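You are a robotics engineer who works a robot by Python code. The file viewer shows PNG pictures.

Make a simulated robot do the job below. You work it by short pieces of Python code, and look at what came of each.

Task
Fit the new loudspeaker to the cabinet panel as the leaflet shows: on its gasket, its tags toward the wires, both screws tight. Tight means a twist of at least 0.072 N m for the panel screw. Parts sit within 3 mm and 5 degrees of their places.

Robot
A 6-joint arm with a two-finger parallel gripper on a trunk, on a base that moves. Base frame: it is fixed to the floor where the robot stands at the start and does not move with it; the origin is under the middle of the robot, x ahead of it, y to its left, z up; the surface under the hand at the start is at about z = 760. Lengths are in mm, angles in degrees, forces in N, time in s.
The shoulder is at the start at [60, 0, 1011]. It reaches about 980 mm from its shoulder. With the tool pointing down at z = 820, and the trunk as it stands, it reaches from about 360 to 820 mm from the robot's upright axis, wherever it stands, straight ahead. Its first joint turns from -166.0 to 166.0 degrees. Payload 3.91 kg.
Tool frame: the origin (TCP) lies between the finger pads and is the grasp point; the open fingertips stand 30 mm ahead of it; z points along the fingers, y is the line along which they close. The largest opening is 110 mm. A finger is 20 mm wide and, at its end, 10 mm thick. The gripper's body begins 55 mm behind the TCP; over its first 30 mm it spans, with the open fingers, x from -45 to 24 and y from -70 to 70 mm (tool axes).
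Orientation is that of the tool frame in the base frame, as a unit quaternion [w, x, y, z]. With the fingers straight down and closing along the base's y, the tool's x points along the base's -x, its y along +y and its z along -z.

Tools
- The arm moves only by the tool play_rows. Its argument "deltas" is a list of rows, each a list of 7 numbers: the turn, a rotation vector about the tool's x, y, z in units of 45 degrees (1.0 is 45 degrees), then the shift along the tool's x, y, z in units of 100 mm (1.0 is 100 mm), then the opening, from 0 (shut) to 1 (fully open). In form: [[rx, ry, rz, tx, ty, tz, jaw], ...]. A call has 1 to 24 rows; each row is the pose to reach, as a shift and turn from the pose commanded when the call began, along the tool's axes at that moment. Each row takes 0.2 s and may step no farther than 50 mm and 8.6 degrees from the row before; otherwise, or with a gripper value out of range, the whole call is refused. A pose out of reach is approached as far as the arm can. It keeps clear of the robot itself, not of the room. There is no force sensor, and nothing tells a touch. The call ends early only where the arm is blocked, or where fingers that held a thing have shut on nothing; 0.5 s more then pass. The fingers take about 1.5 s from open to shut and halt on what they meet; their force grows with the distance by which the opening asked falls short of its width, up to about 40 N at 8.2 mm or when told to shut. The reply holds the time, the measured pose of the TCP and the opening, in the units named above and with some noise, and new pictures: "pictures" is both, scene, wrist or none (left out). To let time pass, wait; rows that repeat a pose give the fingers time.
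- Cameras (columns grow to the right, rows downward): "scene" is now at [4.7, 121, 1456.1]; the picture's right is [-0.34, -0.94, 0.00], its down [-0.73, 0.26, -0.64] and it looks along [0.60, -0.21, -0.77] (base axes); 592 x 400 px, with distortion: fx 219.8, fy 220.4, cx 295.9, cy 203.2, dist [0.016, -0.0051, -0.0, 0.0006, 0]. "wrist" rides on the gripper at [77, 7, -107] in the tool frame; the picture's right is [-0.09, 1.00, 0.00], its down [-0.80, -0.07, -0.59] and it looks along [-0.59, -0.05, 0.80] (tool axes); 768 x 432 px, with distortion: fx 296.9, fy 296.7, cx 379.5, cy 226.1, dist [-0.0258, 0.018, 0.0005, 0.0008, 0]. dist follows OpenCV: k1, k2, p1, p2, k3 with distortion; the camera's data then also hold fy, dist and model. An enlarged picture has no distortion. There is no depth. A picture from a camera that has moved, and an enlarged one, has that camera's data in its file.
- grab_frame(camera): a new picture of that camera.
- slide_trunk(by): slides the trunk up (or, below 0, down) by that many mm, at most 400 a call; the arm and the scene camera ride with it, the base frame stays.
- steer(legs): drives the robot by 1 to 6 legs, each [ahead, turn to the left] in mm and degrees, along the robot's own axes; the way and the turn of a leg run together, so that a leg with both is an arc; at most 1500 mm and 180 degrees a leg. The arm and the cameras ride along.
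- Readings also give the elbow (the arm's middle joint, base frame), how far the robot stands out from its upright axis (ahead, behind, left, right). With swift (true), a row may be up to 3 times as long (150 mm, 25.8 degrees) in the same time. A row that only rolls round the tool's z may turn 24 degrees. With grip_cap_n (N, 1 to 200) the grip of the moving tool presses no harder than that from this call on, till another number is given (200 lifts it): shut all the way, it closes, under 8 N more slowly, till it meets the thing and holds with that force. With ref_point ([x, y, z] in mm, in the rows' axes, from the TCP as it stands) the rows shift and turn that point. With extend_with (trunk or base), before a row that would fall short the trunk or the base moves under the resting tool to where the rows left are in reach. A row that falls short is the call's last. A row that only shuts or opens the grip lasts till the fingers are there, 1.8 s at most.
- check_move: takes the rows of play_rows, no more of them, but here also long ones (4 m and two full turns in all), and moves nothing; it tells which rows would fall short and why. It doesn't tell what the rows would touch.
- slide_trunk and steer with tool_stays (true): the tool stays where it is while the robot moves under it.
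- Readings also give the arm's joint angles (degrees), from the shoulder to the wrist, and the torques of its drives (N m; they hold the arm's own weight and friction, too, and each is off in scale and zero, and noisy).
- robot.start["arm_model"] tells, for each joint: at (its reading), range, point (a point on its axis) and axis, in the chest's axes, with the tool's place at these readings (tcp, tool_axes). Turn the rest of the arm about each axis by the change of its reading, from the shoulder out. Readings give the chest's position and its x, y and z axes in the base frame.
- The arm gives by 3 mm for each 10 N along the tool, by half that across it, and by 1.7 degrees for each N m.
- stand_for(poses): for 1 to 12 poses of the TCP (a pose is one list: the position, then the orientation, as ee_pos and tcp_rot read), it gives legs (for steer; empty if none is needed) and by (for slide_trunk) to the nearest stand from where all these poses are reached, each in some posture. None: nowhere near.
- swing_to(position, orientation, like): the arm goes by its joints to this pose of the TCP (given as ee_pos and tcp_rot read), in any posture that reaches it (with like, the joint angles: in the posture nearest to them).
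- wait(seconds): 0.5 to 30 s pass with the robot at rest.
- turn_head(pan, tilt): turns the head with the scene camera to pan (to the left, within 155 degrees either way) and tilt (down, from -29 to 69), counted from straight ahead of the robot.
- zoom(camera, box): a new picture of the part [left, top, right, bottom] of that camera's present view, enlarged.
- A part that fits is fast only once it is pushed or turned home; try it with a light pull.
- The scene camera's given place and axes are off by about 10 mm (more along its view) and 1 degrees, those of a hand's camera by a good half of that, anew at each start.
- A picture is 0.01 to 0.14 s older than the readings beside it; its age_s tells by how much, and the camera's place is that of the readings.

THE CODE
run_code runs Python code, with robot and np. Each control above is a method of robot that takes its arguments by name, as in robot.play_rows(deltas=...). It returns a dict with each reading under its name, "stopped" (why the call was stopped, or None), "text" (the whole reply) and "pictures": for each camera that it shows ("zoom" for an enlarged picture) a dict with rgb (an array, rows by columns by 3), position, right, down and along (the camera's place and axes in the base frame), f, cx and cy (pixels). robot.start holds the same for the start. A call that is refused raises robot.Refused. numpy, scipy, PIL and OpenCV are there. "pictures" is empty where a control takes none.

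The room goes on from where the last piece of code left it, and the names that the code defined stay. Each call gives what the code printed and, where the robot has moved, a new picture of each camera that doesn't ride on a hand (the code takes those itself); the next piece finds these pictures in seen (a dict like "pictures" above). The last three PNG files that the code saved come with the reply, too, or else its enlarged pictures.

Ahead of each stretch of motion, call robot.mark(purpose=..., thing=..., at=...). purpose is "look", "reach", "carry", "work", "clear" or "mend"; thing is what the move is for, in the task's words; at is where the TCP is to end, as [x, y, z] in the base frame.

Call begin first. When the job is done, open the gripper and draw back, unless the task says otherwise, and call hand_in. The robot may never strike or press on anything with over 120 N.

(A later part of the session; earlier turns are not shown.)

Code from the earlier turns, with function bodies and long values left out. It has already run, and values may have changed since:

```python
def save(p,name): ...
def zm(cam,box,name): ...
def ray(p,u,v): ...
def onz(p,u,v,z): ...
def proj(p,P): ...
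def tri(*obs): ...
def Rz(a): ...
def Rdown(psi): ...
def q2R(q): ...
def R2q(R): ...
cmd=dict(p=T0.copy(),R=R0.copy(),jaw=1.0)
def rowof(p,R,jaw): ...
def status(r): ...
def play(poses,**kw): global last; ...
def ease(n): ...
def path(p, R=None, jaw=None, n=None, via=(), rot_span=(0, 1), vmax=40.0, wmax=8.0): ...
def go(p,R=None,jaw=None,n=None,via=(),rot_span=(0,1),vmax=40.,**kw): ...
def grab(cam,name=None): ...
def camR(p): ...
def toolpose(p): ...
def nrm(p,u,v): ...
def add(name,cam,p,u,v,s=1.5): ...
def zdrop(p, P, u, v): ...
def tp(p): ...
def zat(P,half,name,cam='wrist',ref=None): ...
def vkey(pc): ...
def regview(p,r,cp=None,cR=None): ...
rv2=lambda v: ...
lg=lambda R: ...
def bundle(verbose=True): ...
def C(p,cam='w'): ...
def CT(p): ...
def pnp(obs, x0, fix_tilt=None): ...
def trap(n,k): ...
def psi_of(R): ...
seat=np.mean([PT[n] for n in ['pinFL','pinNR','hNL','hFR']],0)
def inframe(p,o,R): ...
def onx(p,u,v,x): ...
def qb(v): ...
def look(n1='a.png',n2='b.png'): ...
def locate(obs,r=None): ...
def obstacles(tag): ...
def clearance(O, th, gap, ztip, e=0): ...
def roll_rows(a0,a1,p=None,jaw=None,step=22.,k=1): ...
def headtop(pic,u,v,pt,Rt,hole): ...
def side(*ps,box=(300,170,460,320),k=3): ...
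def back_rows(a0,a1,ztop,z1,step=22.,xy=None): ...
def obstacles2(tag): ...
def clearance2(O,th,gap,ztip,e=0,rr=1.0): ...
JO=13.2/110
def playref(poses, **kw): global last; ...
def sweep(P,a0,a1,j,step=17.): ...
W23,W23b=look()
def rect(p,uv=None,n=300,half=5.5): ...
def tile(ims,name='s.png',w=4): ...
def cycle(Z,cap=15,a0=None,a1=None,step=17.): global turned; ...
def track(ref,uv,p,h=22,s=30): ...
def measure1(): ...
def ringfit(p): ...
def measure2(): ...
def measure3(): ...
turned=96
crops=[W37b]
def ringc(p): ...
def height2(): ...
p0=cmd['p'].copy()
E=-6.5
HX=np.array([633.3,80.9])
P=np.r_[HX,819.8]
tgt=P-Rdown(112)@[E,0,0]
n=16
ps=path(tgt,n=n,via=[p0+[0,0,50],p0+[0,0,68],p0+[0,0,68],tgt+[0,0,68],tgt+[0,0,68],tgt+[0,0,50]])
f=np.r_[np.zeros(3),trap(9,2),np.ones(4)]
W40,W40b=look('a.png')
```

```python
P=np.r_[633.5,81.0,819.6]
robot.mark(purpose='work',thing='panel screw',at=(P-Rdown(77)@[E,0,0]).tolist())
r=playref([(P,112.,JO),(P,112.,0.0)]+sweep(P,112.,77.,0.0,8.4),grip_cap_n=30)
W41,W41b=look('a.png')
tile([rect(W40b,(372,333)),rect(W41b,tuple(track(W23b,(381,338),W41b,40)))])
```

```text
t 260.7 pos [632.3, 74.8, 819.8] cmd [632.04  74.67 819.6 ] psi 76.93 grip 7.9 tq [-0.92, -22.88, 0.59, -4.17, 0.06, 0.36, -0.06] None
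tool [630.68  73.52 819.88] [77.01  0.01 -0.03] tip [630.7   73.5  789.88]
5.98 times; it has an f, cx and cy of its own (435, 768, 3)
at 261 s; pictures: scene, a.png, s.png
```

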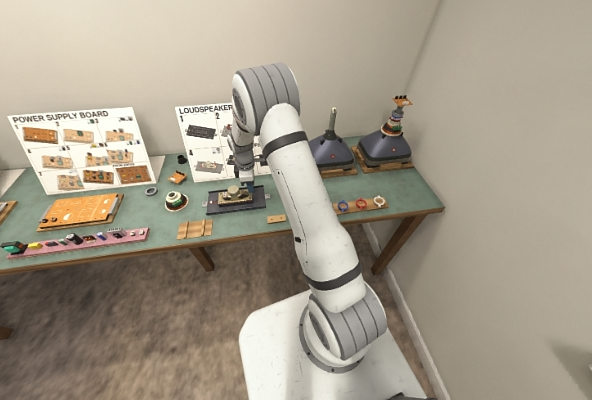

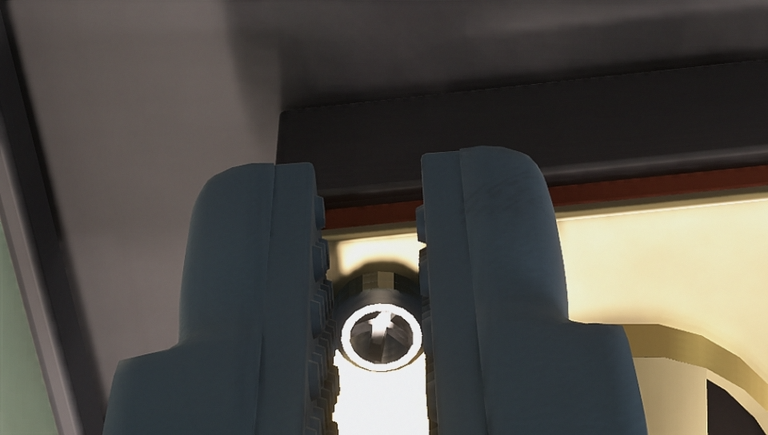

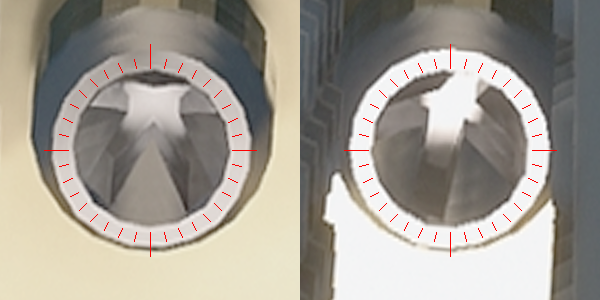

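```python
p0=cmd['p'].copy()
E=5.0; HX=np.array([614.0,200.95]); P=np.r_[HX,819.7]; tgt=P-Rdown(145)@[E,0,0]
n=16; ps=path(tgt,n=n,via=[p0+[0,0,50],p0+[0,0,68],p0+[0,0,68],tgt+[0,0,68],tgt+[0,0,68],tgt+[0,0,50]])
f=np.r_[np.zeros(1),trap(11,2),np.ones(4)]
for Pp,_,_ in ps:
    d=np.linalg.norm(Pp[:2]-seat[:2]); assert d>48 or Pp[2]-30>838,(Pp,d)
robot.mark(purpose='reach',thing='panel screw',at=tgt.tolist())
r=play([(p0,cmd['R'],JO)]+[(Pp,Rdown(77+68*ff),JO) for (Pp,_,_),ff in zip(ps,f)])
W42,W42b=look('b.png')
uv=ringc(W42b); print(uv)
if r['stopped'] is None and r['ee_pos'][2]<821.8 and abs(uv[0]-372)<18:
    robot.mark(purpose='work',thing='panel screw',at=(P-Rdown(85)@[E,0,0]).tolist())
    r=playref([(P,145.,0.0)]+sweep(P,145.,85.,0.0,8.6),grip_cap_n=30)
    W43,W43b=look('a.png'); crops+=[W42b,W43b]
    tile([rect(p) for p in crops[-3:]])
```

```text
t 264.8 pos [608.7, 205.7, 818.7] ypr [144.72   0.36   0.01] grip 12.9 stopped None
  cmd [609.9  203.82 819.7 ] [145.   0.   0.] J [-20.5, 44.4, 0.0, 92.7, -0.4, 42.8, -123.9] tq [0.19, -23.86, 0.57, -6.05, -0.04, -0.21, -0.08] chest [0.1, 0.2, 1011.3]
tool [608.98 204.32 818.52] [144.73   0.27   0.1 ] tip [609.07 204.2  788.52]
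5.98 times; it has an f, cx and cy of its own (435, 768, 3)
[380.86 222.54]
t 267.4 pos [613.5, 207.3, 819.0] cmd [614.44 205.93 819.7 ] psi 85.06 grip 7.6 tq [0.25, -22.92, 1.17, -5.16, 0.22, 0.2, -0.02] None
tool [613.   207.02 818.96] [85.16  0.33  0.01] tip [612.98 206.85 788.96]
5.98 times; it has an f, cx and cy of its own (435, 768, 3)
at 267 s; pictures: scene, b.png, a.png, s.png
```

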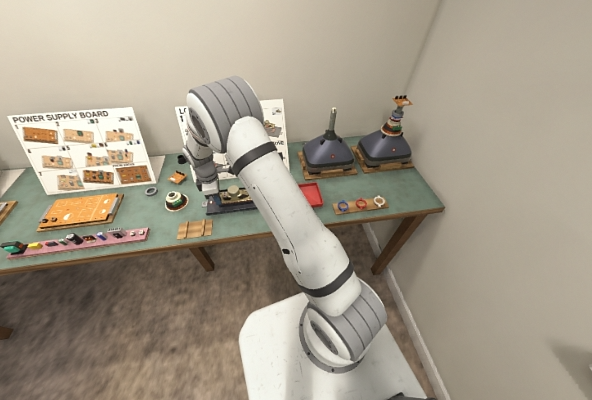

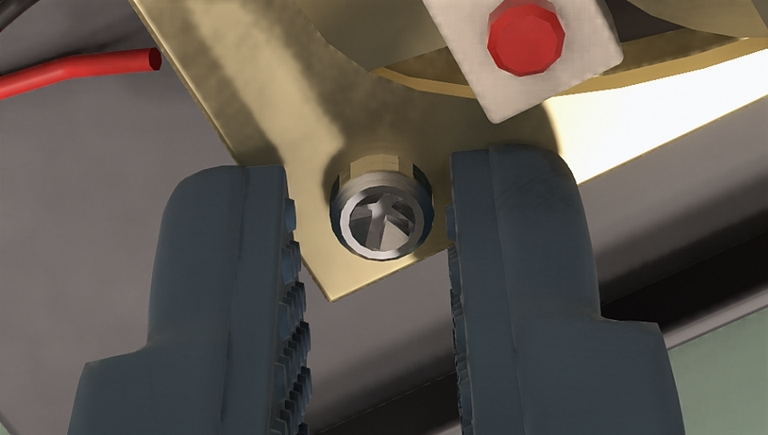

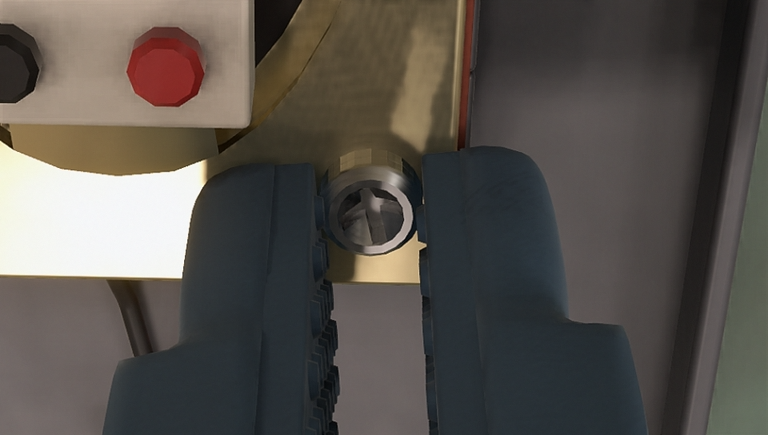

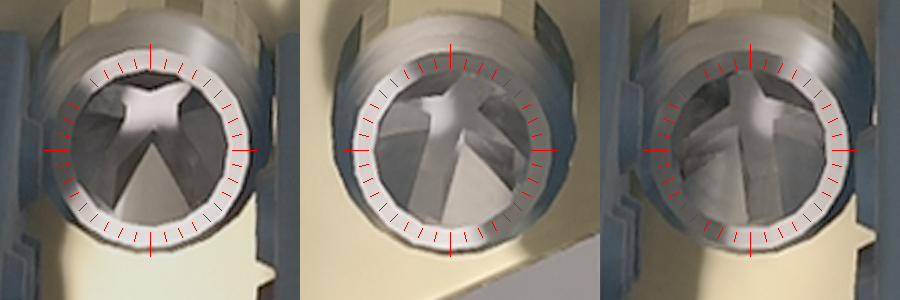

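```python
ok=cycle(820.3,cap=30,a0=145.,a1=85.,step=8.6)
tile([rect(p) for p in crops[-3:]]); save(crops[-1],'a.png'); print(ringc(crops[-1]),ringc(crops[-2]))
```

```text
t 271.6 pos [614.5, 206.9, 821.2] cmd [614.44 205.93 820.3 ] psi 85.06 grip 7.7 tq [0.76, -22.19, 0.67, -4.02, -0.22, 0.39, -0.05] None
tool [613.4  205.63 819.83] [85.07  0.05  0.04] tip [613.37 205.6  789.83]
[370.77 215.86] [370.86 217.21]
at 272 s; pictures: scene, s.png, a.png
```

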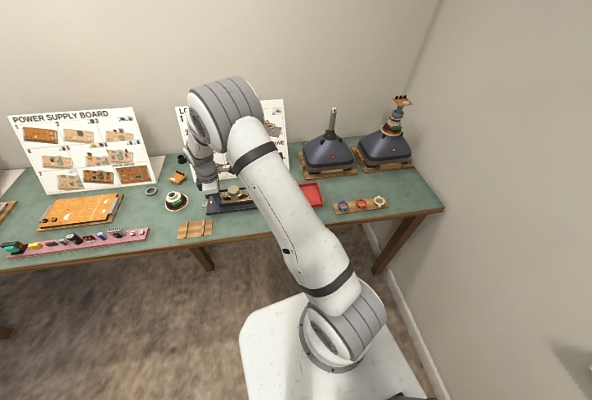

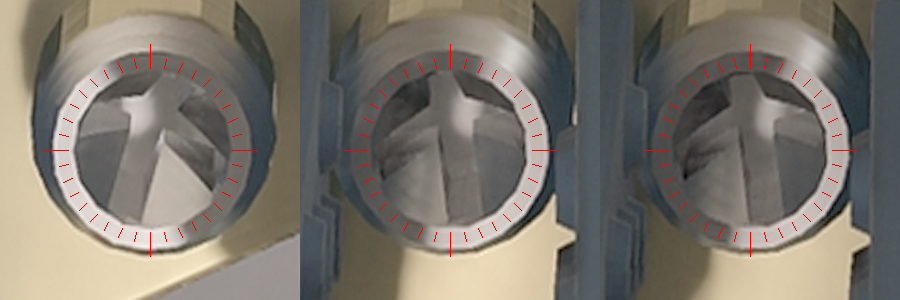

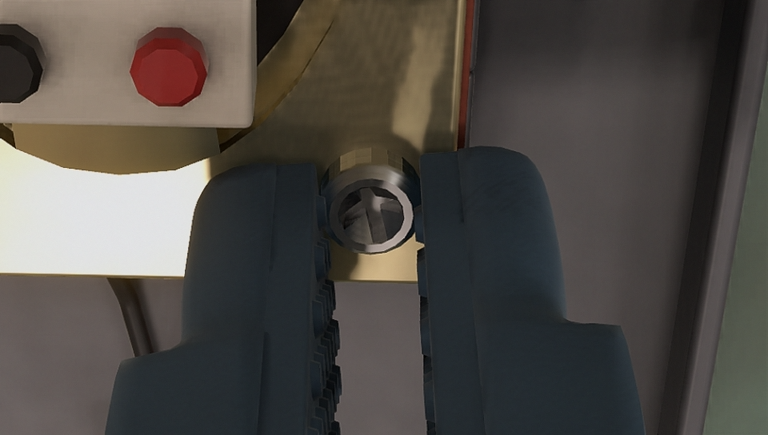

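```python
p0=cmd['p'].copy(); tgt=np.array([520,150,950.])
robot.mark(purpose='clear',thing='loudspeaker',at=tgt.tolist())
ps=path(tgt,n=11,via=[p0+[0,0,70],p0+[0,0,110]])
r=play([(p0,cmd['R'],JO)]+[(Pp,R,float(JO+(1-JO)*np.clip((Pp[2]-872)/70,0,1))) for Pp,R,_ in ps])
Wf=grab('wrist'); tp(Wf); regview(Wf,r,cmd['p'].copy(),cmd['R'].copy())
Wfa=zat(np.r_[seat[:2],790],150,'a.png'); Sf=zm('scene',[205,175,270,219],'b.png'); zm('scene',[130,130,450,260],'c.png');
```

```text
t 274.6 pos [519.2, 151.7, 950.4] ypr [84.97  0.16 -0.01] grip 109.8 stopped None
  cmd [520. 150. 950.] [85.  0.  0.] J [-18.2, 21.3, 0.0, 109.9, -0.1, 48.8, -66.7] tq [-0.6, -17.69, 0.48, -6.36, -0.06, -0.03, -0.03] chest [0.2, 0.2, 1011.3]
tool [518.48 151.85 949.27] [85.02  0.09  0.09] tip [518.43 151.8  919.27]
9.10 times; it has an f, cx and cy of its own (399, 592, 3)
1.86 times; it has an f, cx and cy of its own (399, 592, 3)
at 275 s; pictures: scene, a.png, b.png, c.png
```

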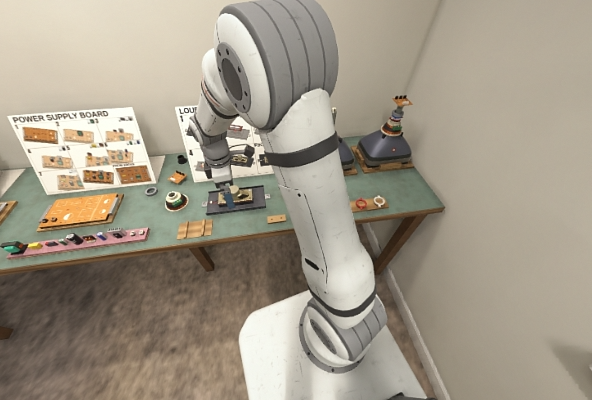

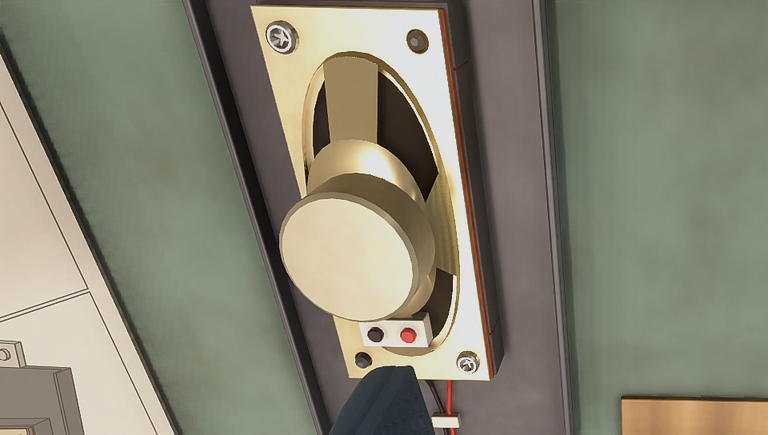

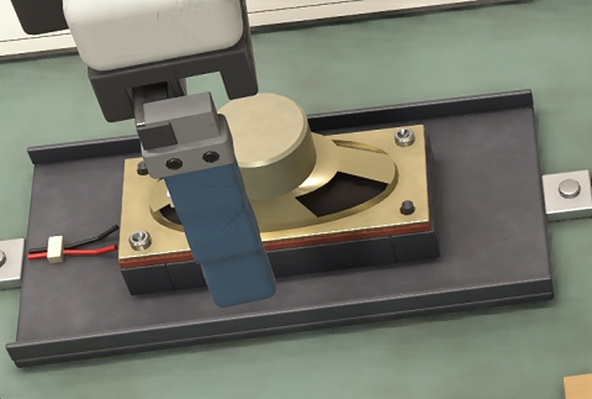

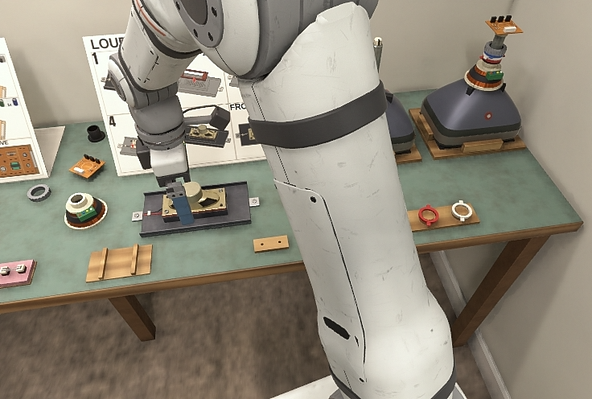

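Request:
hand_in()

```text
Handed in.
```

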